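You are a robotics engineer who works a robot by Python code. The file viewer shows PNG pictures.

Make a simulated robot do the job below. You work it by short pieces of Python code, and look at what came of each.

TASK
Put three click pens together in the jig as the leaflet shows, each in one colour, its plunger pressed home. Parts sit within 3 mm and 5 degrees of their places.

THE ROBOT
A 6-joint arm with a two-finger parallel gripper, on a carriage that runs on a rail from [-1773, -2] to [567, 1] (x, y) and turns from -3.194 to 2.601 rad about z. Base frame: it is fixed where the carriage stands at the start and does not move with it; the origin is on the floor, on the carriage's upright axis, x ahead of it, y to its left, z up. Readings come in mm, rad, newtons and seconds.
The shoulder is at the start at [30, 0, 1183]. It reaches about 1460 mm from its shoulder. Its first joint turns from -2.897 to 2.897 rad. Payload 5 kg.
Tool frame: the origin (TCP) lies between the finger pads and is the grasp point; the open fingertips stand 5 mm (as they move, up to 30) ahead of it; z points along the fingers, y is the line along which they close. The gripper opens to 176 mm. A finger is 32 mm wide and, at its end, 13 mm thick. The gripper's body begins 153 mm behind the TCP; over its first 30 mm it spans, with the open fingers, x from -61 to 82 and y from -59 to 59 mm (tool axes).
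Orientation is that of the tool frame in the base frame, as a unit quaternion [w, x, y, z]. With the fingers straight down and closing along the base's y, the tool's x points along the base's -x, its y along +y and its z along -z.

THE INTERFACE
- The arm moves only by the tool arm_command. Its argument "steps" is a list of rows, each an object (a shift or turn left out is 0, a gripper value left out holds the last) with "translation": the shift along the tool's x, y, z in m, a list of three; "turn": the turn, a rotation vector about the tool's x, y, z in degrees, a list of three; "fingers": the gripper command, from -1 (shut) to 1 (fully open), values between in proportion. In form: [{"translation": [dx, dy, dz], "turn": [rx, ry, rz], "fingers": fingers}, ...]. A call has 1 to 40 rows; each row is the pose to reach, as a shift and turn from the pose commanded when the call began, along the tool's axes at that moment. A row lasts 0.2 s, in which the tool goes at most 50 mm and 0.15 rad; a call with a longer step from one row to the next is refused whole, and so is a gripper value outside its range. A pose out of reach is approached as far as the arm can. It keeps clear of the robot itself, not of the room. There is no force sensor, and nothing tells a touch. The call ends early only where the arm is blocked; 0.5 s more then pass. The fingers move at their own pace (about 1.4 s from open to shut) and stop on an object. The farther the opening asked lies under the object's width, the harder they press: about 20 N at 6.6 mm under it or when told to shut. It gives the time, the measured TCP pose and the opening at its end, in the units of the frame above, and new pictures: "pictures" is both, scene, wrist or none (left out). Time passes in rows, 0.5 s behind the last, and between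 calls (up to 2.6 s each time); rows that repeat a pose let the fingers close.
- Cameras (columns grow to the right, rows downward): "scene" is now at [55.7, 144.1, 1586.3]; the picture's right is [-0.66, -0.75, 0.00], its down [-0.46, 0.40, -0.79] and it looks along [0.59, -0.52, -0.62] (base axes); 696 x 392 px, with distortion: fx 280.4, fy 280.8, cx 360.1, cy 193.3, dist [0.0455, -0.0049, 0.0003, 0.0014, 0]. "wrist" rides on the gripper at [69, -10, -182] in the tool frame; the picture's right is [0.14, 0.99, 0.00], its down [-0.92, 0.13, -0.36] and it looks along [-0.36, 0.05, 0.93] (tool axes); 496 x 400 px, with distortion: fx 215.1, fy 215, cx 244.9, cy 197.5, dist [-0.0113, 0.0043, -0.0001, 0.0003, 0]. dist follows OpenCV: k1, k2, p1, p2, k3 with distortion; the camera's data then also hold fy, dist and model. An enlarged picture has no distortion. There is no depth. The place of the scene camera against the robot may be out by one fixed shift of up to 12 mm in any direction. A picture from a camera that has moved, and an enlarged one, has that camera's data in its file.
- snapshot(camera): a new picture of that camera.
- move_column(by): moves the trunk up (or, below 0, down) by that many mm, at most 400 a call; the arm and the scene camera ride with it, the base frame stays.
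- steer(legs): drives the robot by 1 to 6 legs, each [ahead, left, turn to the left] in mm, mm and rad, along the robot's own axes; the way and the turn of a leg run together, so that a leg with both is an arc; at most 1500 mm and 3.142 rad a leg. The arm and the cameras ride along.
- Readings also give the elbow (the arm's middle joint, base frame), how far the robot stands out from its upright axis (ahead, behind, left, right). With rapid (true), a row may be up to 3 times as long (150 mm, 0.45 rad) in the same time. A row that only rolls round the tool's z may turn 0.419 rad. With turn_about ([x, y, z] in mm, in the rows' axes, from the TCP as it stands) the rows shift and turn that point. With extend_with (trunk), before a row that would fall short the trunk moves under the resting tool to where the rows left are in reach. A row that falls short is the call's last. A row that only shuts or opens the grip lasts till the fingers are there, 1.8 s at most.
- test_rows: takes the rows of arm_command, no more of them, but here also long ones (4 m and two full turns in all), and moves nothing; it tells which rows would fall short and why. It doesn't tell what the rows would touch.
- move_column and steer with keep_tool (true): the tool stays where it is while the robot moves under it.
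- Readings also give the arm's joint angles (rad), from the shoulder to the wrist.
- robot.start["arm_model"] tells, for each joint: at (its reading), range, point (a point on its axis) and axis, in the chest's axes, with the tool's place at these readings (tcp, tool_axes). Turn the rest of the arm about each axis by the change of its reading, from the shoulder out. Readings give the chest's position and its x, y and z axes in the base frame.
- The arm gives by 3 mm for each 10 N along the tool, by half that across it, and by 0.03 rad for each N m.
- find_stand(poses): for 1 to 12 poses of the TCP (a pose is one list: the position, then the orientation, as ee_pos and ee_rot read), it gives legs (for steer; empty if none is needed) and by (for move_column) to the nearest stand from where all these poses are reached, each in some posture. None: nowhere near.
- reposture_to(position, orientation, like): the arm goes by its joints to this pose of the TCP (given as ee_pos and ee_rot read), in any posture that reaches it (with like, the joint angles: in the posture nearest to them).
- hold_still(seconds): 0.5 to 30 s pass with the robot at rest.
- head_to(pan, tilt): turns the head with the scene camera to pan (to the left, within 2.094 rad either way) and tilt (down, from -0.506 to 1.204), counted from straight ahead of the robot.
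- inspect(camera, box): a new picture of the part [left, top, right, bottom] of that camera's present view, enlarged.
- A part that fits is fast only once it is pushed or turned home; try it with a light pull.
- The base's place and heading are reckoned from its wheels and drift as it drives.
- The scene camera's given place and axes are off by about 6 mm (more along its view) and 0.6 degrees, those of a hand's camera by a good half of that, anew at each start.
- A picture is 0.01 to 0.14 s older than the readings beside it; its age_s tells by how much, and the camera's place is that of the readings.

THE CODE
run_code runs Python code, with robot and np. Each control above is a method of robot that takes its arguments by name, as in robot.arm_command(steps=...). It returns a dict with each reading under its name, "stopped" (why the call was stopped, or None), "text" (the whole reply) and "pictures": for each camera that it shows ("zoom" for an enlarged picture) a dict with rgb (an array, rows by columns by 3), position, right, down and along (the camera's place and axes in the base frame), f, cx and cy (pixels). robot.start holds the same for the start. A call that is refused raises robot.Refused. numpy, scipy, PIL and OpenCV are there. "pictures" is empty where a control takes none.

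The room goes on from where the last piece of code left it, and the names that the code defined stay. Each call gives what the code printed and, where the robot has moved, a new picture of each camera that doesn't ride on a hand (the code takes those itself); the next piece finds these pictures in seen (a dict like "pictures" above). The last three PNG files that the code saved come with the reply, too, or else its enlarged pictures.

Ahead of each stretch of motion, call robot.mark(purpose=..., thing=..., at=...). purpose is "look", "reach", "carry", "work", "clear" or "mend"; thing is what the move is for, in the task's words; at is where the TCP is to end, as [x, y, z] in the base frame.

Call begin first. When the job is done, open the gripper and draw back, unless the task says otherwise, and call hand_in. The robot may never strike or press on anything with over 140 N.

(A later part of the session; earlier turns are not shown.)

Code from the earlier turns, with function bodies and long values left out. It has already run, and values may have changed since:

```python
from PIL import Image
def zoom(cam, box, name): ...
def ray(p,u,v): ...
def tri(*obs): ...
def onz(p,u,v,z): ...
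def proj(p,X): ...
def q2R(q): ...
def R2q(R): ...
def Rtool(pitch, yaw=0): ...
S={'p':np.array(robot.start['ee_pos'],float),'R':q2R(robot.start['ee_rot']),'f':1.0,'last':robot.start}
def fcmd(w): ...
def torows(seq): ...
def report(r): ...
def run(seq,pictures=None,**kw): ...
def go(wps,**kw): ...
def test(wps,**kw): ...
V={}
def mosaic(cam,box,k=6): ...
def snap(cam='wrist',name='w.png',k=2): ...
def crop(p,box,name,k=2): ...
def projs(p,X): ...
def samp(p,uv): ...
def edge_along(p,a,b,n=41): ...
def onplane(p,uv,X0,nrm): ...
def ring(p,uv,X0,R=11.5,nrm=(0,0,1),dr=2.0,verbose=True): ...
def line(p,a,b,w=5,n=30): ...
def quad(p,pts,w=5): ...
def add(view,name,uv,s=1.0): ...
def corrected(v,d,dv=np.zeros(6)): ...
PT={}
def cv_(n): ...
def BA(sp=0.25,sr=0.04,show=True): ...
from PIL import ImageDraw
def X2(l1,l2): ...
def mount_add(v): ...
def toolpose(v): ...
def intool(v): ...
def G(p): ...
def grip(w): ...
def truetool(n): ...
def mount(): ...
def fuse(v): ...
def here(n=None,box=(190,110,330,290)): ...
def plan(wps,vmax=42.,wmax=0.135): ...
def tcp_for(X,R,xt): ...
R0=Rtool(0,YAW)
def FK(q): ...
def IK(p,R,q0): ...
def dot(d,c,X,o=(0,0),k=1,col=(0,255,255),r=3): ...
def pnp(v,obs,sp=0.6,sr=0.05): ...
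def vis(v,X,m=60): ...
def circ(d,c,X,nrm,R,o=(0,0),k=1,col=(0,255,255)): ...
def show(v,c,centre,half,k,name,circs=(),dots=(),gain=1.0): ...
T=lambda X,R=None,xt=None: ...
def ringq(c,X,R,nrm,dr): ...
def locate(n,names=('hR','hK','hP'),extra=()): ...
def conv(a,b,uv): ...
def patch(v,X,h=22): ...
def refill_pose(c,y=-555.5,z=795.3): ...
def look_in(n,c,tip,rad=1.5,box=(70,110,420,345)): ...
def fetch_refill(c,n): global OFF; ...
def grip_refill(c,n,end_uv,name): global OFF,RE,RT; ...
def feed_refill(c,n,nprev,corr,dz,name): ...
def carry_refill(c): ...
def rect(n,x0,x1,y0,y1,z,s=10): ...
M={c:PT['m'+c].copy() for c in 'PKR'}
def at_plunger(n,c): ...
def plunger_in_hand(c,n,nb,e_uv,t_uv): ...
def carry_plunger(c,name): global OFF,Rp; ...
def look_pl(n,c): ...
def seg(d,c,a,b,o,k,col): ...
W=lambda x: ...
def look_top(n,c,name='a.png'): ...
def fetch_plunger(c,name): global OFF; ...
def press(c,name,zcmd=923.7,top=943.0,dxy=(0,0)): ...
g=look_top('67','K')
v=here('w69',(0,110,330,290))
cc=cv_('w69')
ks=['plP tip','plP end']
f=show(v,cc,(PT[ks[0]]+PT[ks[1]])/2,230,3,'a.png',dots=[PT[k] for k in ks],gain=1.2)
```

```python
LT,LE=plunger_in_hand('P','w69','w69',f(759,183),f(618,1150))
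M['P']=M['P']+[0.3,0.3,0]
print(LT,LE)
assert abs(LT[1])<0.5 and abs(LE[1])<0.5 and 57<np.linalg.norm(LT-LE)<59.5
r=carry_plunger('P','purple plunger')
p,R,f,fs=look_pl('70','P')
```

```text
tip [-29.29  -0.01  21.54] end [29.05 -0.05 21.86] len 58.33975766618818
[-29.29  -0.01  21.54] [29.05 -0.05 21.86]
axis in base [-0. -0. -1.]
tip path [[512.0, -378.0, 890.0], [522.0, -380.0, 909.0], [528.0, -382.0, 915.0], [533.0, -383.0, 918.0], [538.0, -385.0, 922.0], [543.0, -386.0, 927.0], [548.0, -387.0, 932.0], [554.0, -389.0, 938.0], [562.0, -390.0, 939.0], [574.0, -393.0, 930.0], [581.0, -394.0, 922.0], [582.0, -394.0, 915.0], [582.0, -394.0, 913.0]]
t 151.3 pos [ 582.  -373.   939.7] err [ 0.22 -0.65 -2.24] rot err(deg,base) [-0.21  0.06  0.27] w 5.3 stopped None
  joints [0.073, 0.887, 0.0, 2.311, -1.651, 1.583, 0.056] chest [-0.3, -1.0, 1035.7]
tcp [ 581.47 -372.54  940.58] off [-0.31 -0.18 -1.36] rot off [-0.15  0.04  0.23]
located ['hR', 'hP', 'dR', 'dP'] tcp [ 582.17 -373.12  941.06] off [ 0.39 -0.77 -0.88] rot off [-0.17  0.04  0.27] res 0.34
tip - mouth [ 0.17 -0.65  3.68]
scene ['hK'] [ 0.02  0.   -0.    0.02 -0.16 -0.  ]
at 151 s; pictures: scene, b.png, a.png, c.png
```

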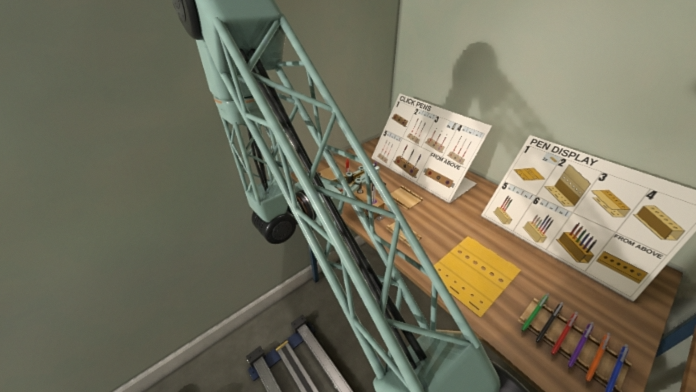

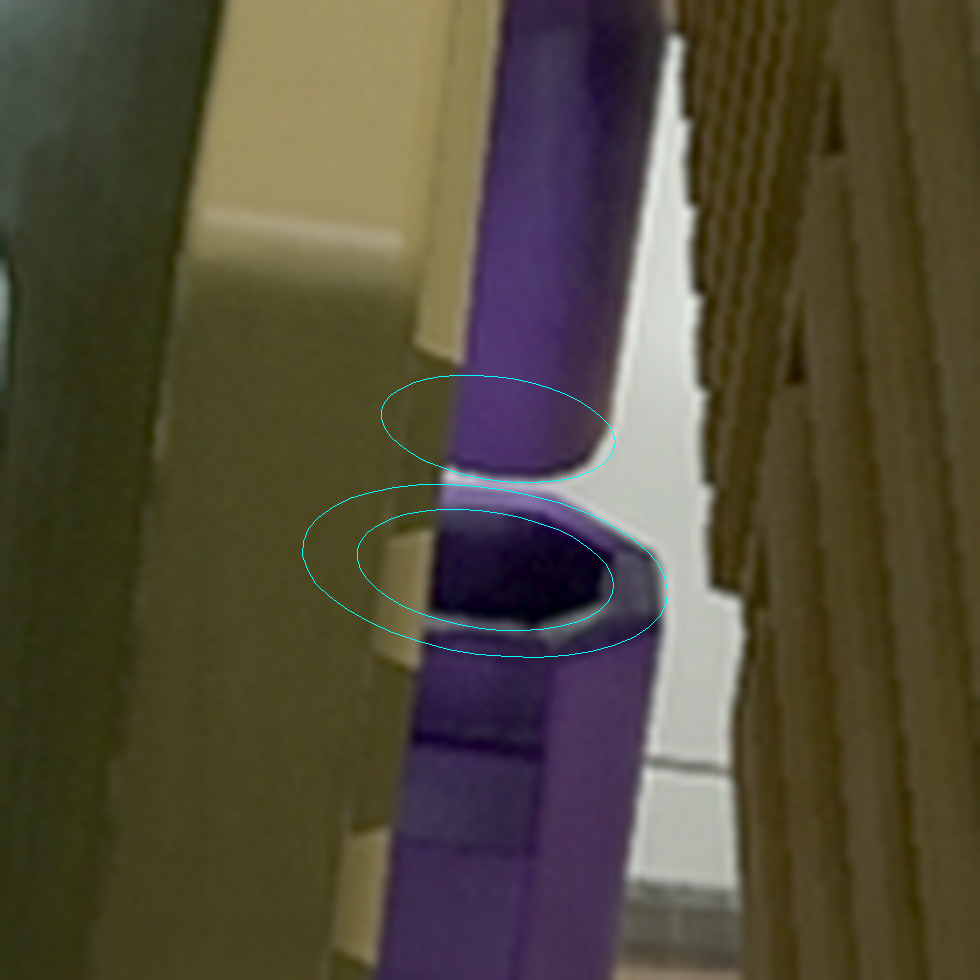

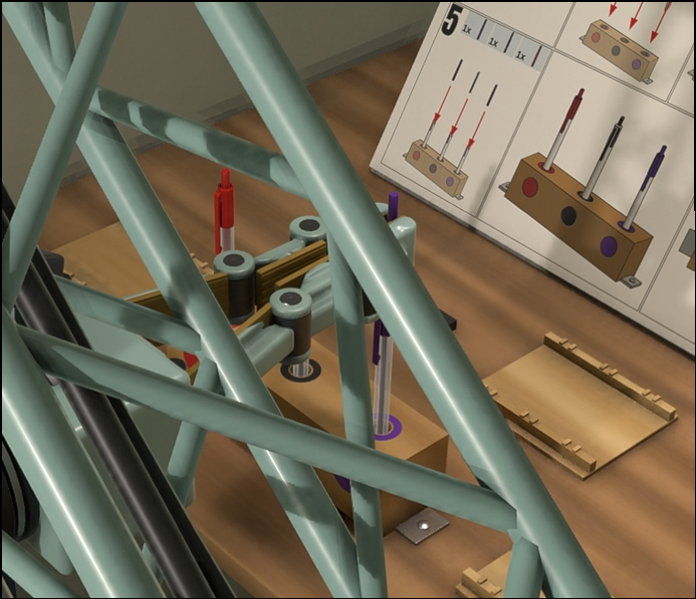

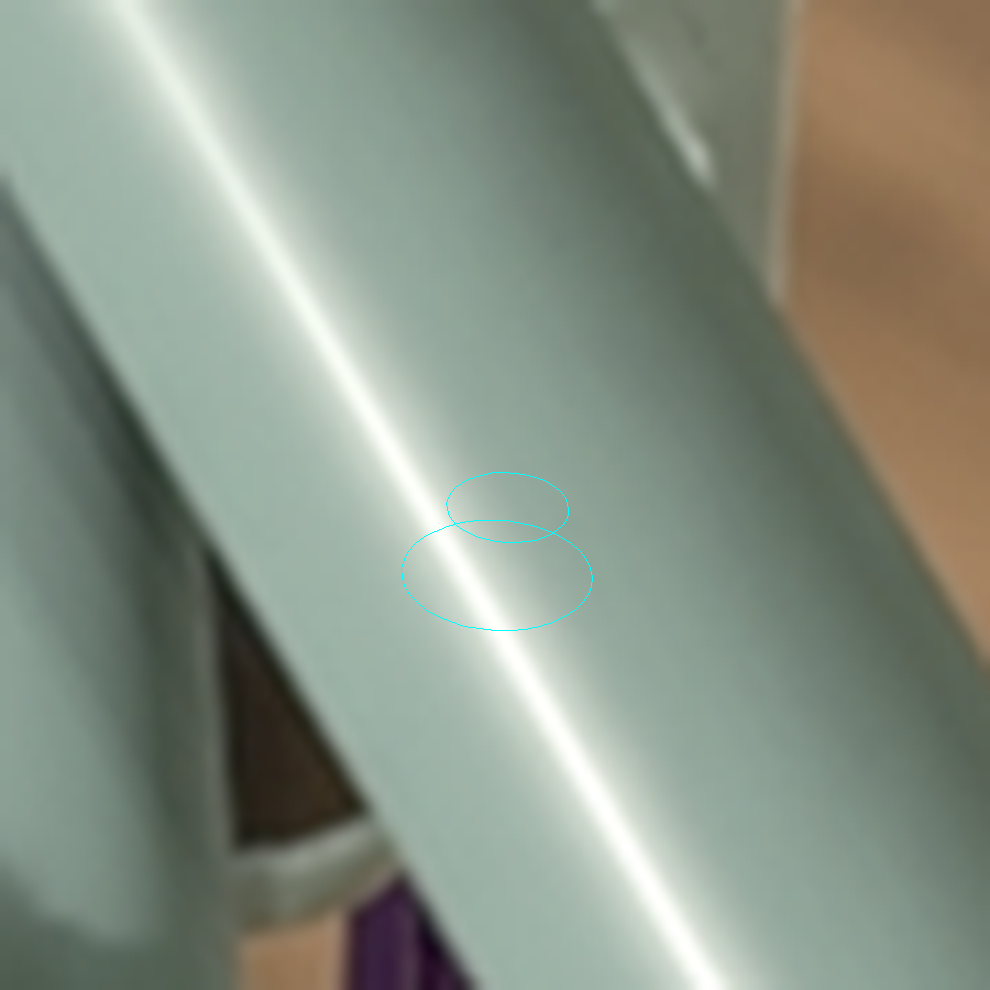

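```python
robot.mark(purpose='carry',thing='purple plunger',at=(S['p']+[0,0.4,-13]).tolist())
r=run([(S['p']+[0,0.4,-3.0],Rp,-1.)])
p,R,f,fs=look_pl('71','P')
```

```text
t 151.9 pos [ 581.9 -371.6  938.1] err [ 0.12  0.35 -0.84] rot err(deg,base) [-0.09  0.06  0.27] w 5.3 stopped None
  joints [0.07, 0.894, 0.0, 2.309, -1.649, 1.583, 0.059] chest [-0.2, -1.0, 1035.6]
tcp [ 581.66 -371.33  937.94] off [-0.12  0.63 -1.01] rot off [-0.09  0.09  0.29]
located ['hR', 'hP', 'dR', 'dP'] tcp [ 582.31 -371.54  937.85] off [ 0.53  0.42 -1.09] rot off [-0.09  0.05  0.27] res 0.32
tip - mouth [0.31 0.97 0.44]
scene ['hK'] [ 0.02  0.   -0.    0.03 -0.17 -0.  ]
at 152 s; pictures: scene, b.png, a.png, c.png
```

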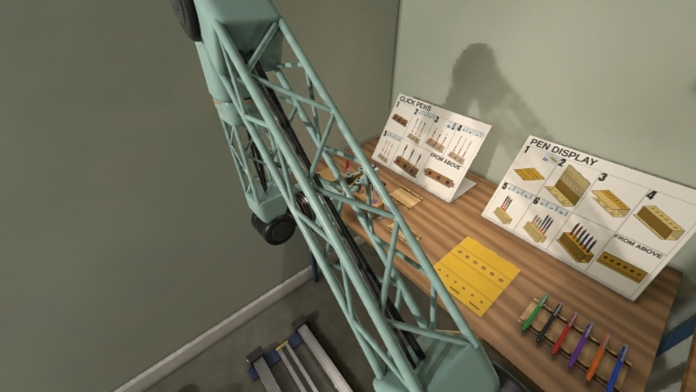

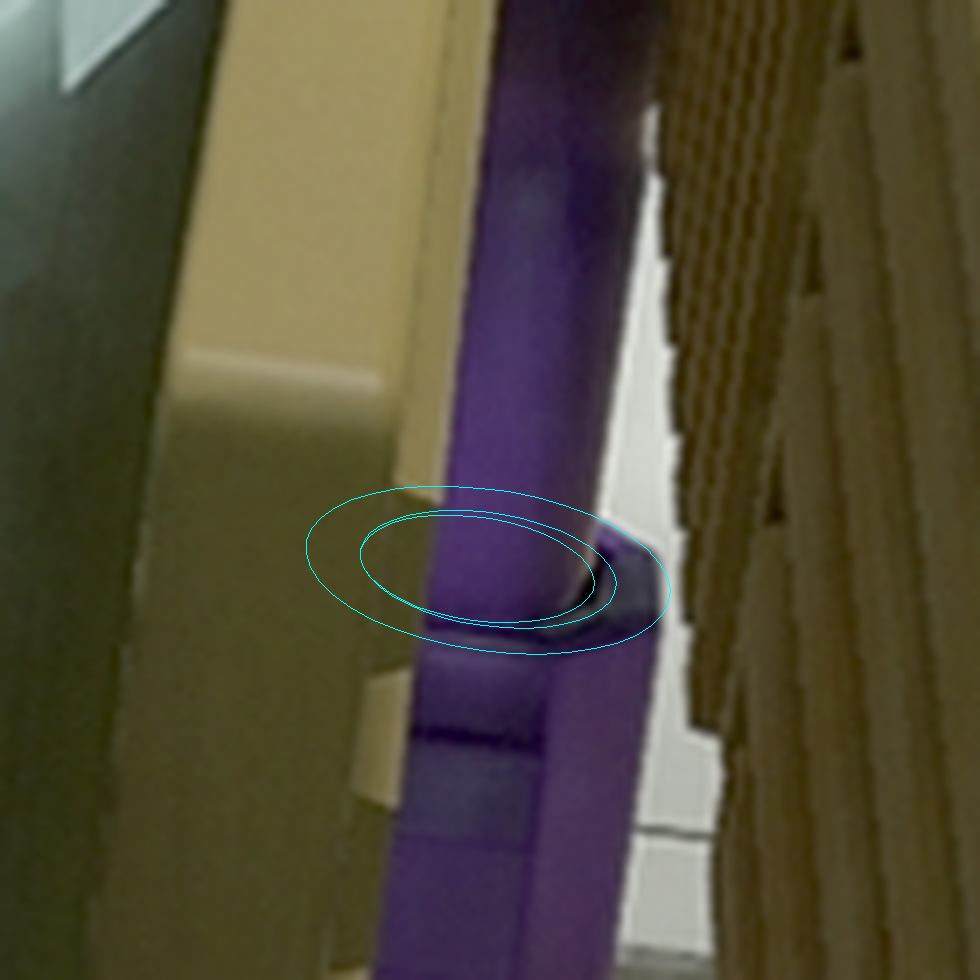

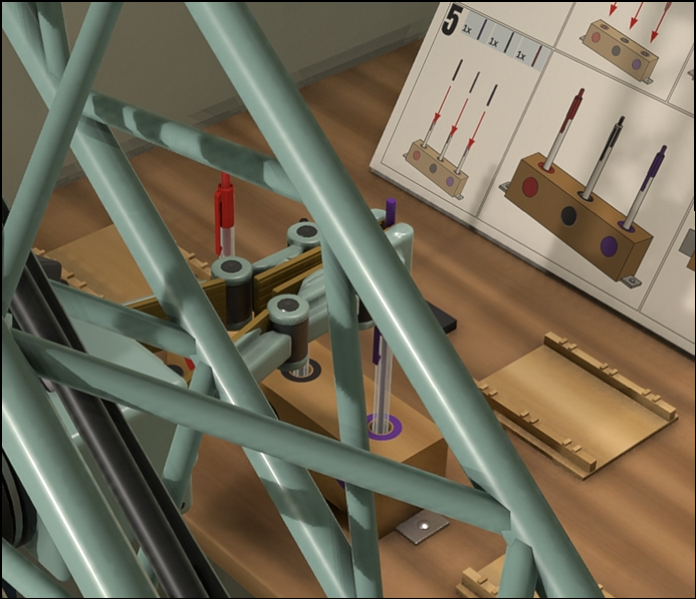

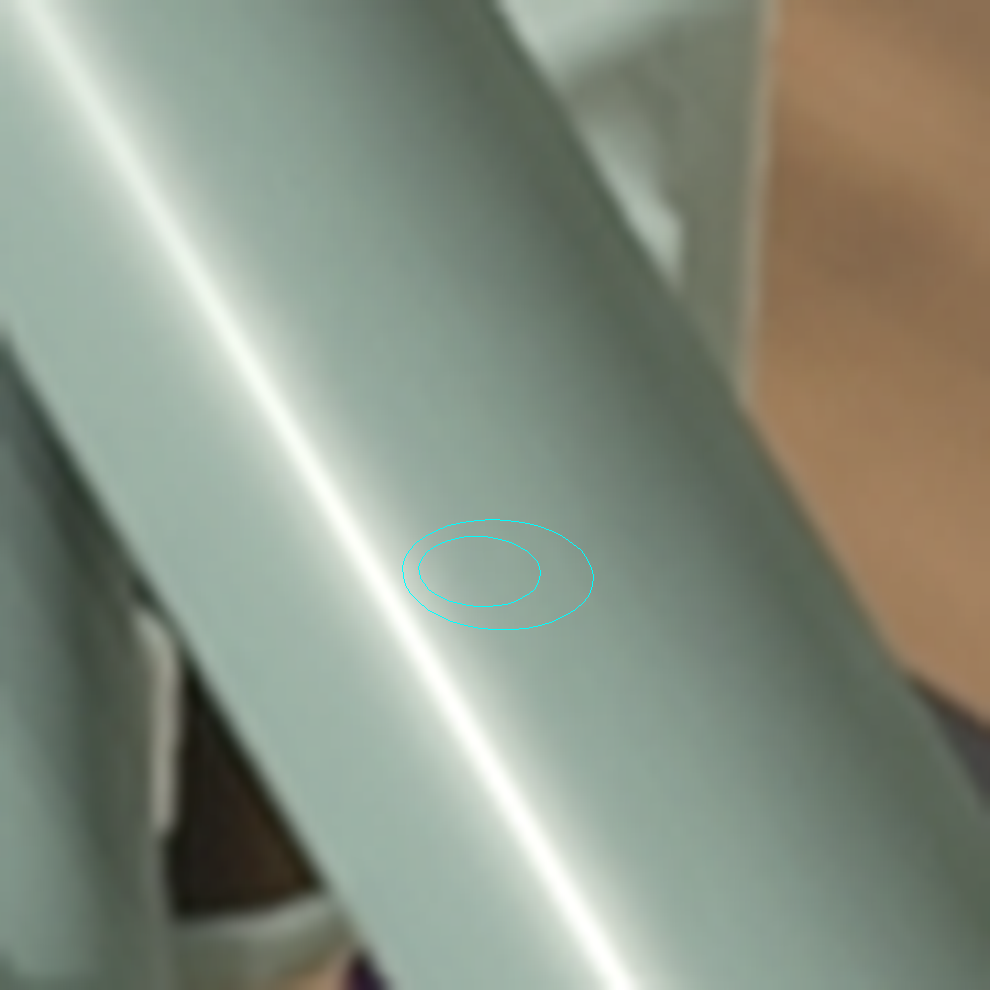

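```python
p0=S['p']+[-0.15,-0.65,0]
r=run([(p0-[0,0,z],Rp,-1.) for z in (1.5,4,7,9.8)])
p,R,f,fs=look_pl('72','P')
ims=[]
for n in ('w70','w72'):
    t=intool(V[n]);u=projs(t,LE)[0]
    a=np.array(Image.fromarray(V[n]['rgb']).crop((int(u[0]-100),int(u[1]-70),int(u[0]+100),int(u[1]+380))))
    ims.append((255*(a/255.)**(1/1.4)).astype(np.uint8))
Image.fromarray(np.hstack(ims)).resize((1000,1125),Image.LANCZOS).save('c.png')
```

```text
t 153.1 pos [ 583.  -372.6  927.3] err [ 1.37  0.   -1.84] rot err(deg,base) [-0.15  0.12  0.09] w 5.3 stopped None
  joints [0.072, 0.911, 0.0, 2.304, -1.649, 1.583, 0.073] chest [-0.2, -1.0, 1035.6]
tcp [ 582.42 -372.7   927.68] off [ 0.79 -0.1  -1.46] rot off [-0.14  0.13  0.17]
located ['hR', 'hP', 'dR', 'dP'] tcp [ 582.27 -372.3   927.41] off [ 0.64  0.31 -1.74] rot off [-0.13  0.12  0.16] res 0.42
tip - mouth [ 0.19  0.19 -9.99]
scene ['hP'] [ 0.01  0.   -0.    0.01 -0.11  0.  ]
at 153 s; pictures: scene, b.png, a.png, c.png
```

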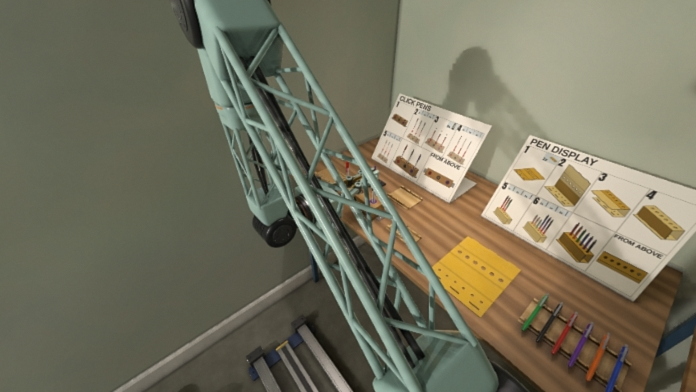

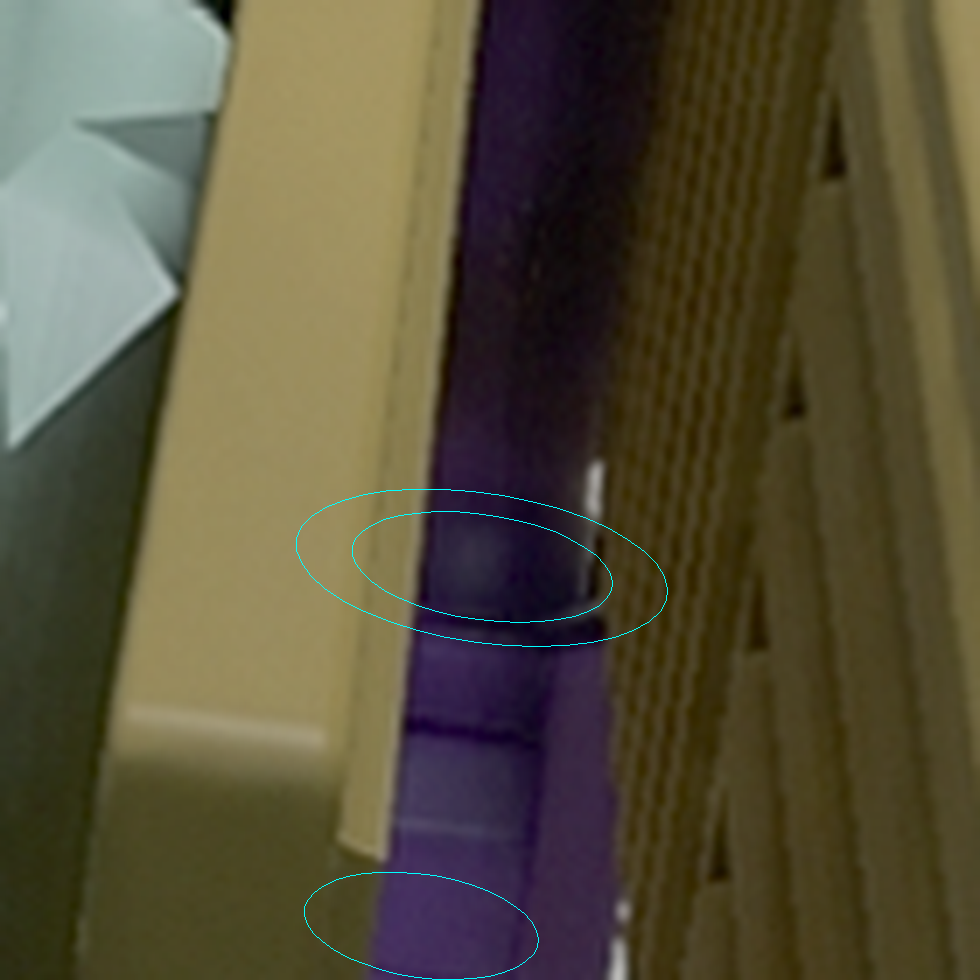

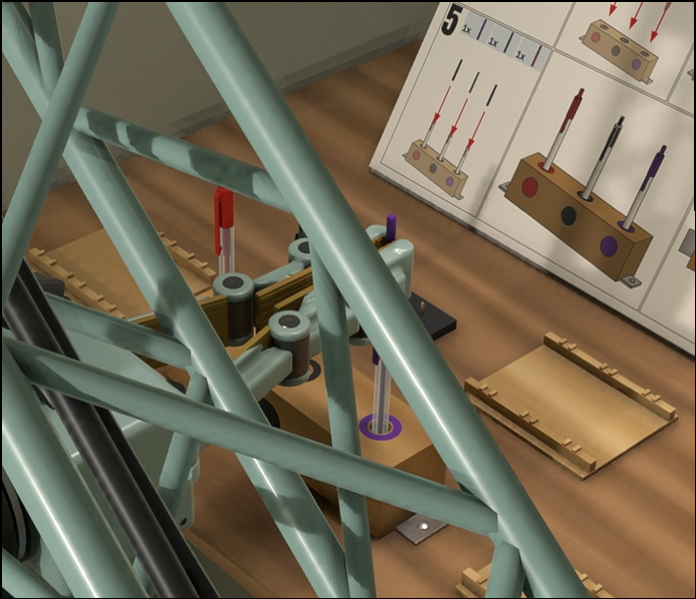

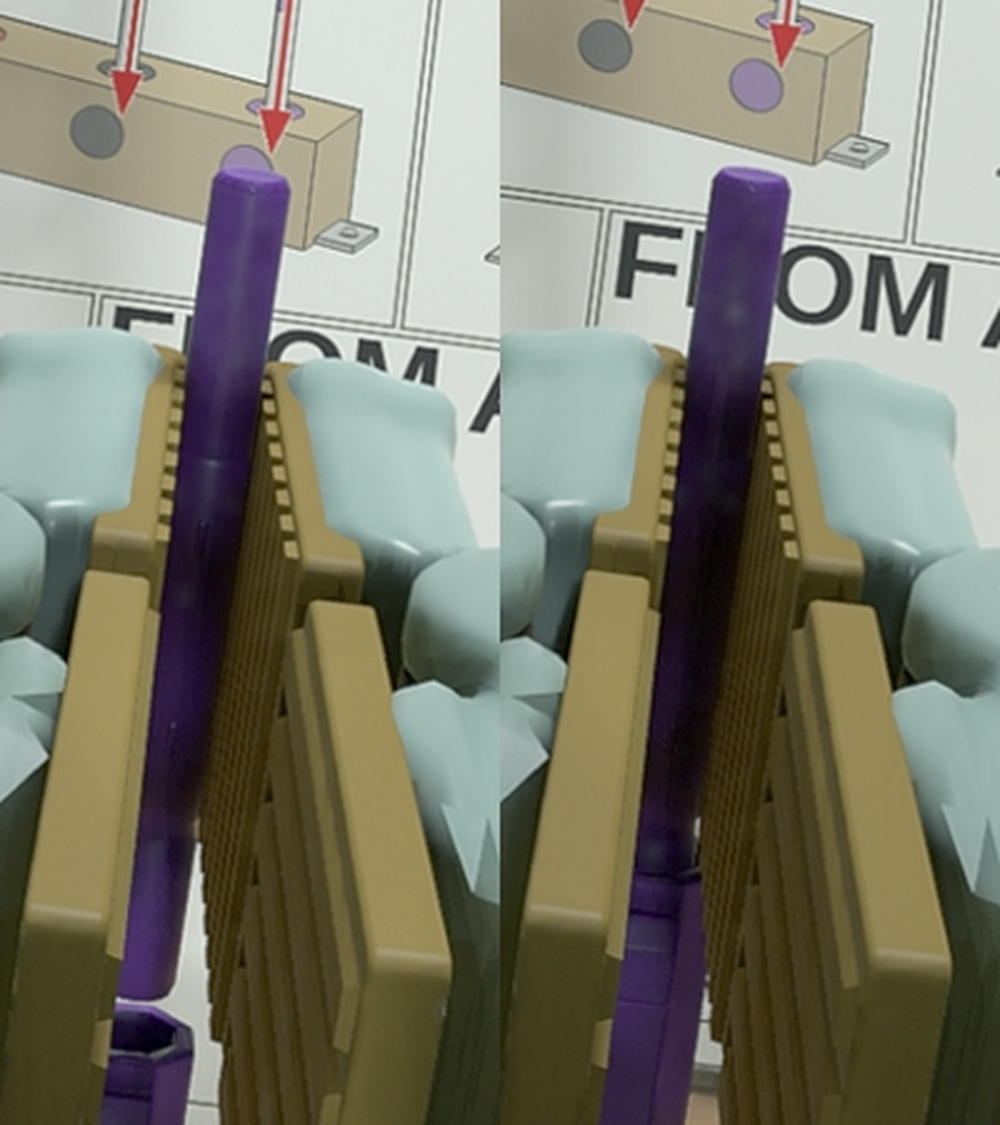

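```python
r=grip(15)
g=look_top('73','P')
```

```text
t 153.6 pos [ 582.7 -372.7  927.3] err [ 1.07 -0.1  -1.84] rot err(deg,base) [0.02 0.06 0.27] w 14.9 stopped None
  joints [0.072, 0.911, 0.0, 2.306, -1.651, 1.583, 0.073] chest [-0.2, -1.0, 1035.7]
tcp [ 582.11 -372.83  927.7 ] off [ 0.48 -0.23 -1.44] rot off [-0.05  0.11  0.27]
located ['hP', 'dP'] tcp [ 581.97 -372.5   927.32] off [ 0.34  0.1  -1.83] rot off [-0.04  0.11  0.27] res 0.05
at 154 s; pictures: scene, a.png
```

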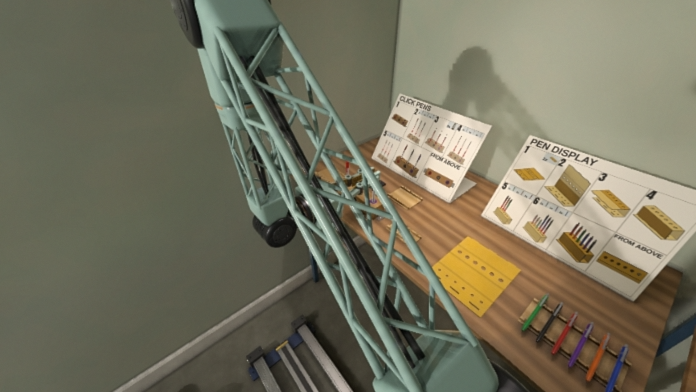

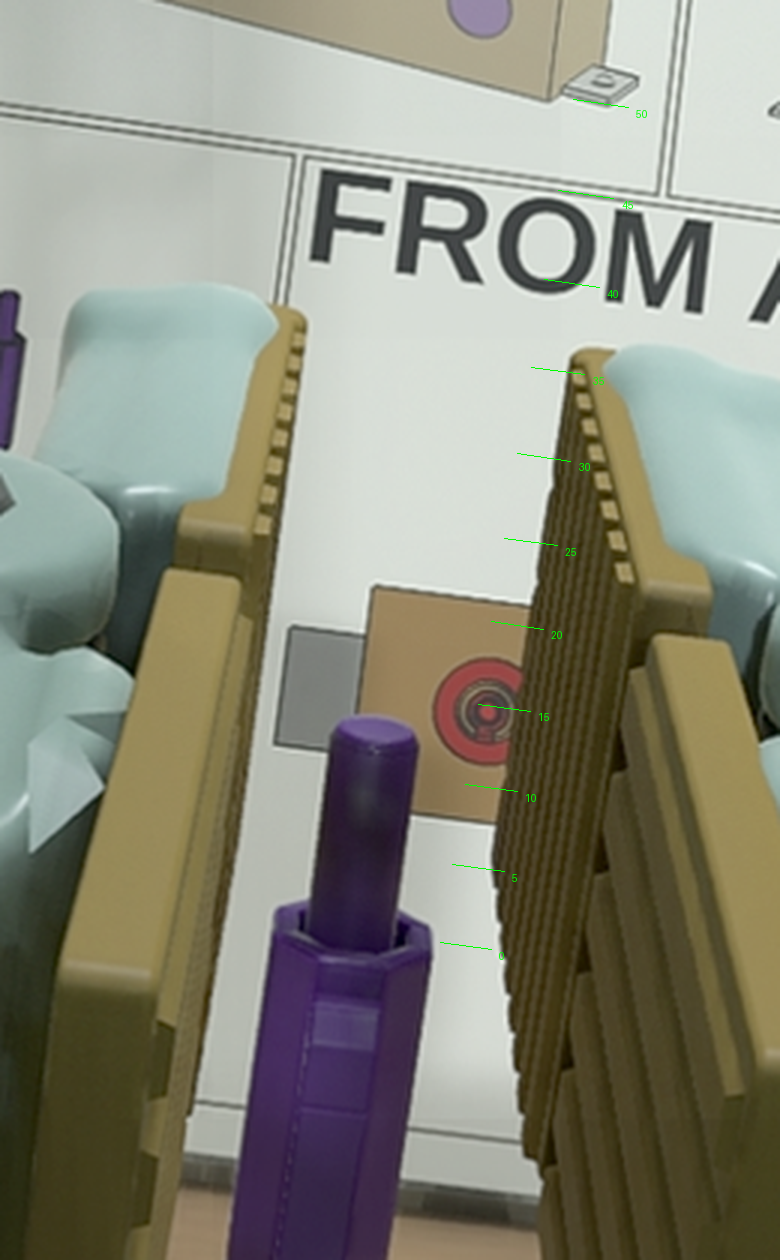

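```python
print(g(376,731), g(354,930))
r=press('P','purple plunger',dxy=(0.1,-0.4))
g=look_top('74','P')
```

```text
[ 0.54  0.   12.55] [0.11 0.   0.08]
t 156.5 pos [ 581.8 -372.7  927.8] err [0.07 0.3  4.1 ] rot err(deg,base) [-1.2  -0.06 -0.19] w 0.0 stopped None
  joints [0.072, 0.922, 0.0, 2.297, -1.641, 1.595, 0.077] chest [-0.5, -0.7, 1035.8]
tcp [ 581.36 -372.36  926.94] off [-0.37  0.64  3.24] rot off [-1.17  0.02 -0.27]
located ['hP', 'dP'] tcp [ 581.76 -372.26  926.7 ] off [0.03 0.75 3.  ] rot off [-1.16  0.01 -0.26] res 0.09
at 157 s; pictures: scene, a.png
```

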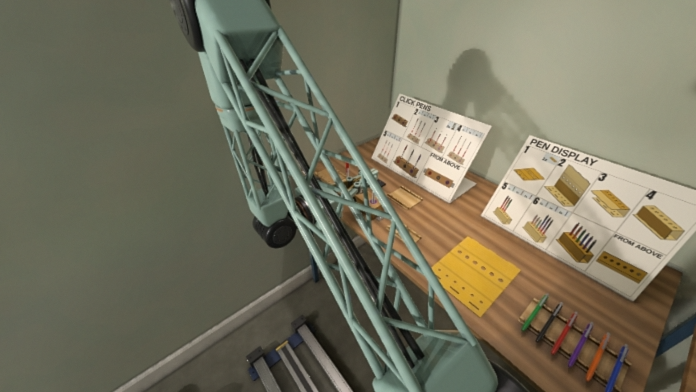

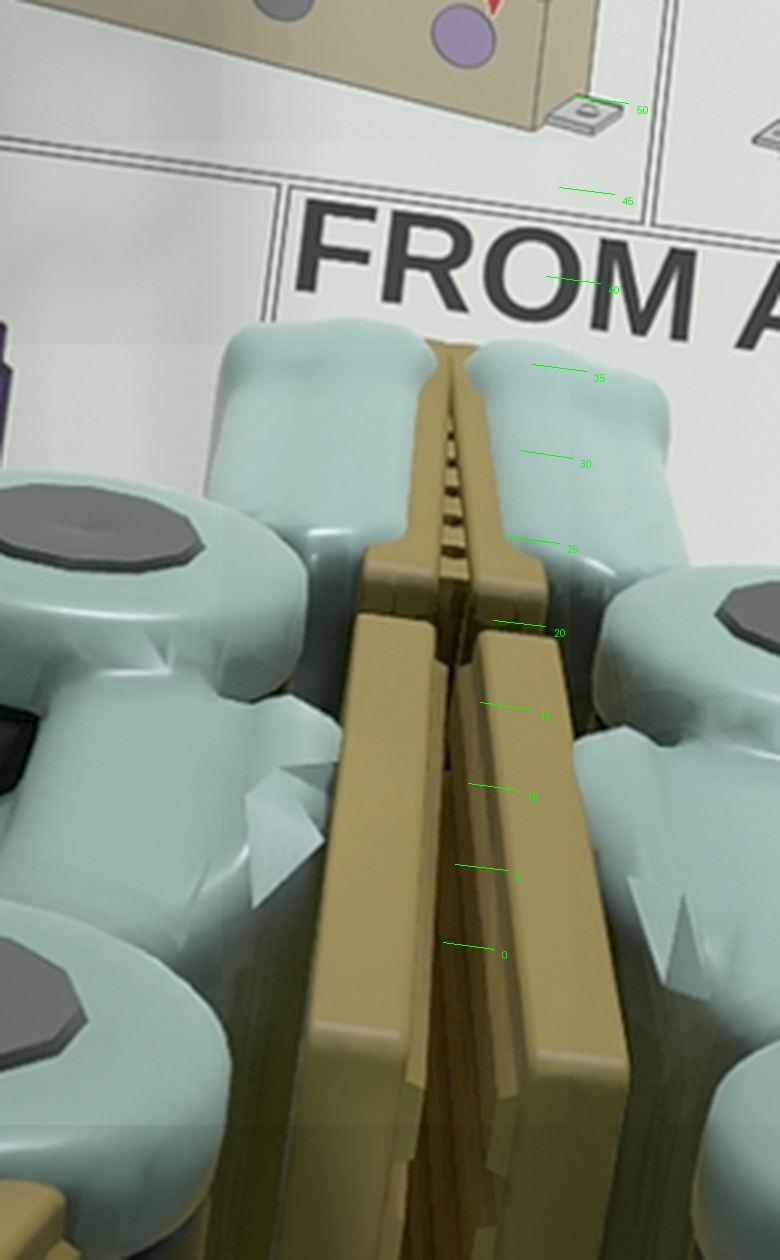

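```python
x,y=S['p'][:2]
end=np.array([620.,-285.,985.])
robot.mark(purpose='clear',thing='purple plunger',at=end.tolist())
seq=[(np.array([x,y,z]),R0,-1.0) for z in (927,930.5,934,937.5,942)]
a=np.array([x,y,942.])
for s,pp,ff in [(0,[x,y+2,950],-0.8),(0,[x+3,y+12,961],-0.4),(0,[x+11,y+30,970],0.0),(0,[x+21,y+52,977],0.4),(0,[x+31,y+72,982],0.8),(0,[x+36,y+83,984],1.0),(0,end,1.0)]:
    seq.append((np.array(pp,float),R0,ff))
r=run(seq)
v=here('w75',(80,130,410,400));p,R=locate('w75',names=('hR','hK','hP','dR','dK','dP'));cc=cv_('w75')
print(v['rgb'].shape)
Image.fromarray(v['rgb']).resize((v['rgb'].shape[1]*2//3,v['rgb'].shape[0]*2//3),Image.LANCZOS).save('a.png')
V['s75']=mosaic('scene',[300,130,436,250]);Image.fromarray(V['s75']['rgb']).save('b.png')
```

```text
t 159.4 pos [ 619.3 -283.7  980.5] err [-0.7  1.3 -4.5] rot err(deg,base) [ 0.29  0.17 -0.31] w 175.6 stopped None
  joints [-0.082, 0.817, 0.0, 2.234, -1.491, 1.574, -0.093] chest [-0.2, -1.0, 1035.6]
tcp [ 619.6  -284.04  981.3 ] off [-0.4   0.96 -3.7 ] rot off [ 0.23  0.14 -0.22]
located ['hR', 'hK', 'hP', 'dR', 'dK', 'dP'] tcp [ 619.79 -284.22  981.97] off [-0.21  0.78 -3.03] rot off [ 0.21  0.14 -0.21] res 0.2
(1608, 1974, 3)
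at 159 s; pictures: scene, a.png, b.png
```

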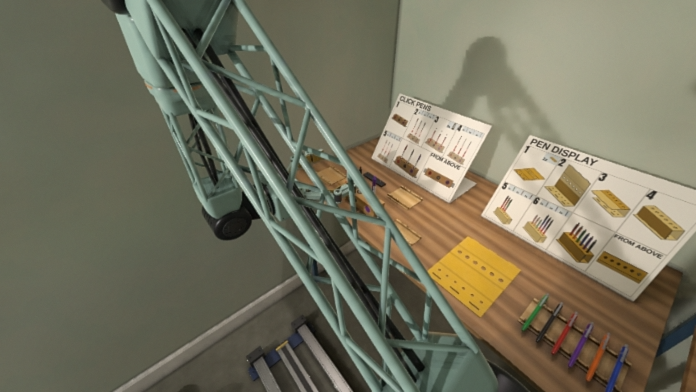

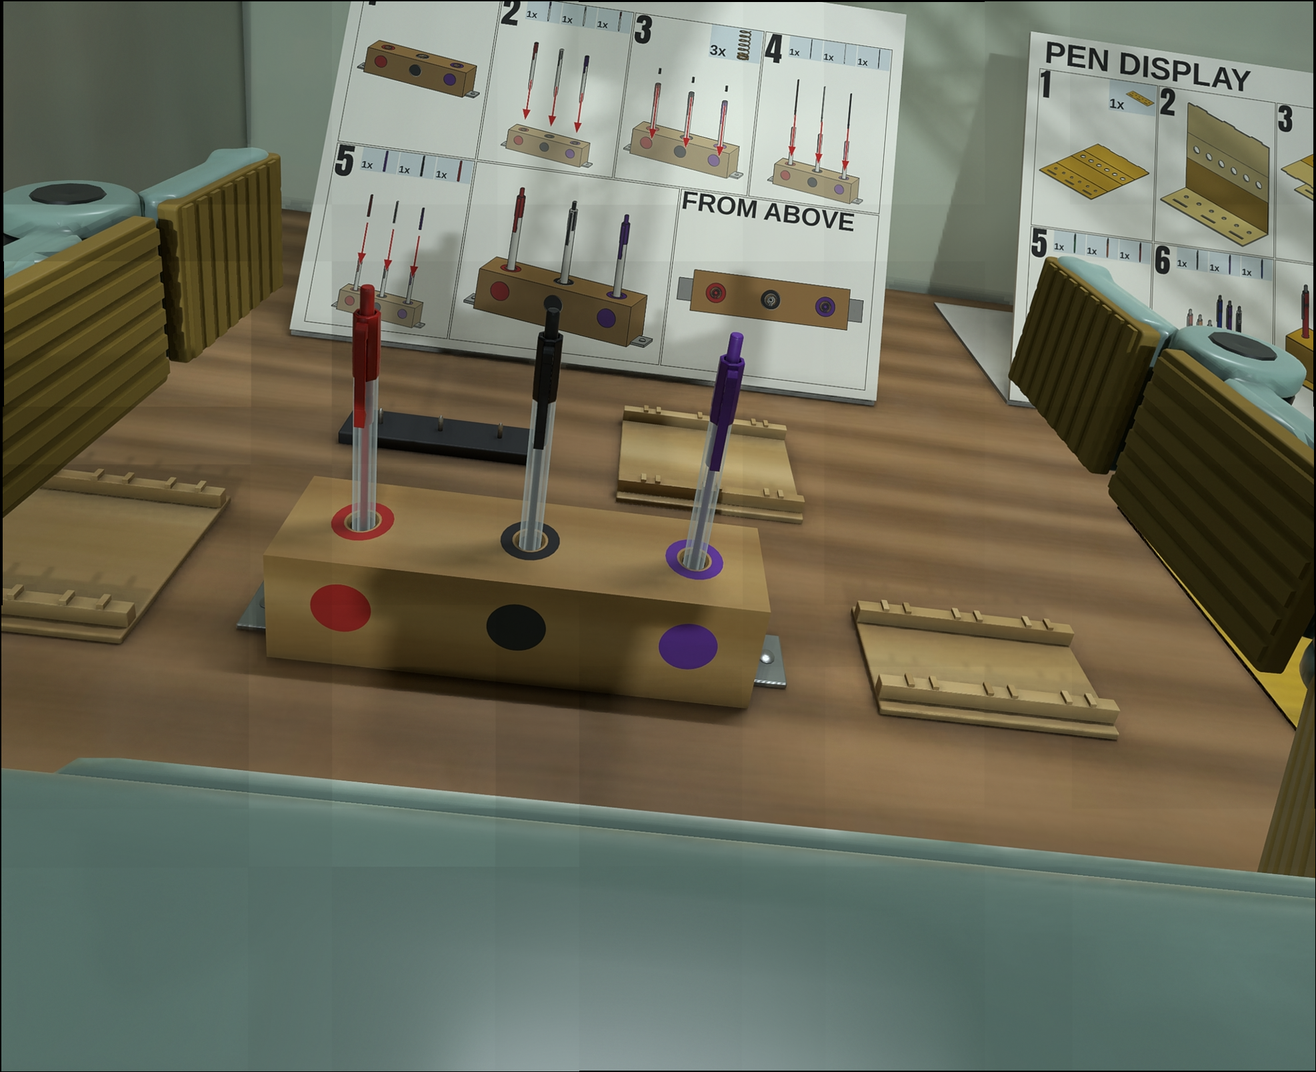

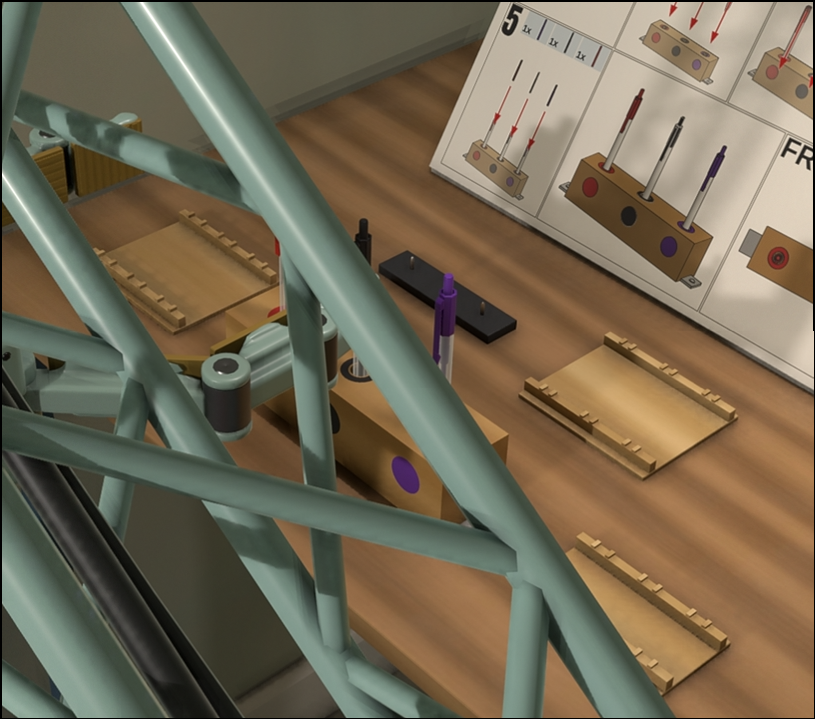

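```python
ims=[]
for c in 'RKP':
    u=projs(cc,M[c]+[0,0,-5])[0];o=(int(u[0]-50),int(u[1]-80));k=6
    a=np.array(Image.fromarray(v['rgb']).crop((o[0],o[1],o[0]+100,o[1]+220)));a=(255*(a/255.)**(1/1.5)).astype(np.uint8)
    im=Image.fromarray(a).resize((100*k,220*k),Image.LANCZOS);d=ImageDraw.Draw(im)
    for z,rr in ((0,4.7),(11,2.7)):
        pts=[tuple((projs(cc,M[c]+[rr*np.cos(t),rr*np.sin(t),z])[0]-o+0.5)*k-0.5) for t in np.linspace(0,2*np.pi,40)]
        d.line(pts,fill=(0,255,255))
    ims.append(np.array(im))
Image.fromarray(np.hstack(ims)).save('a.png')
```

```text
at 159 s; pictures: a.png
```

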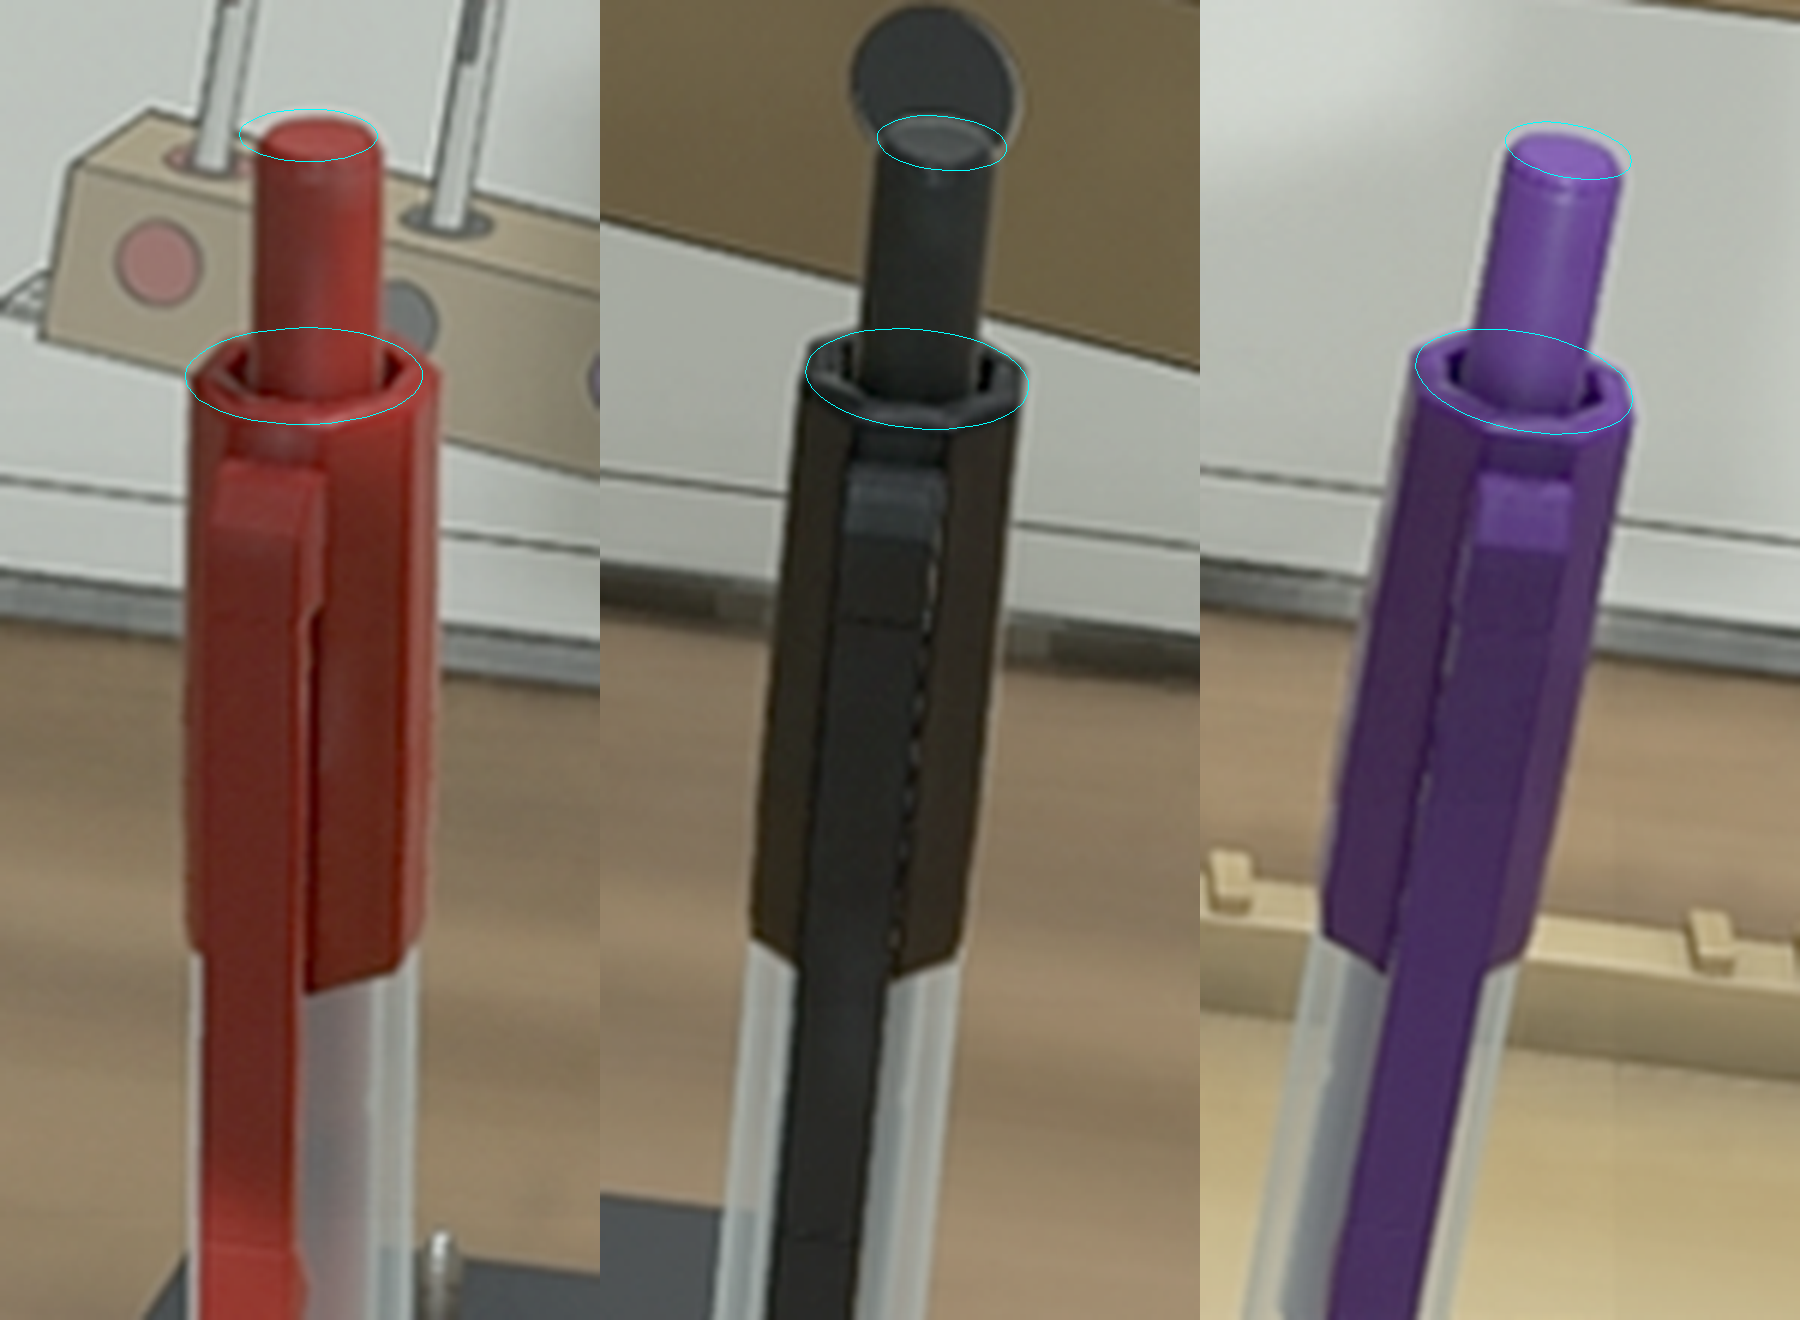

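Request:
hand_in()

```text
Handed in.
```

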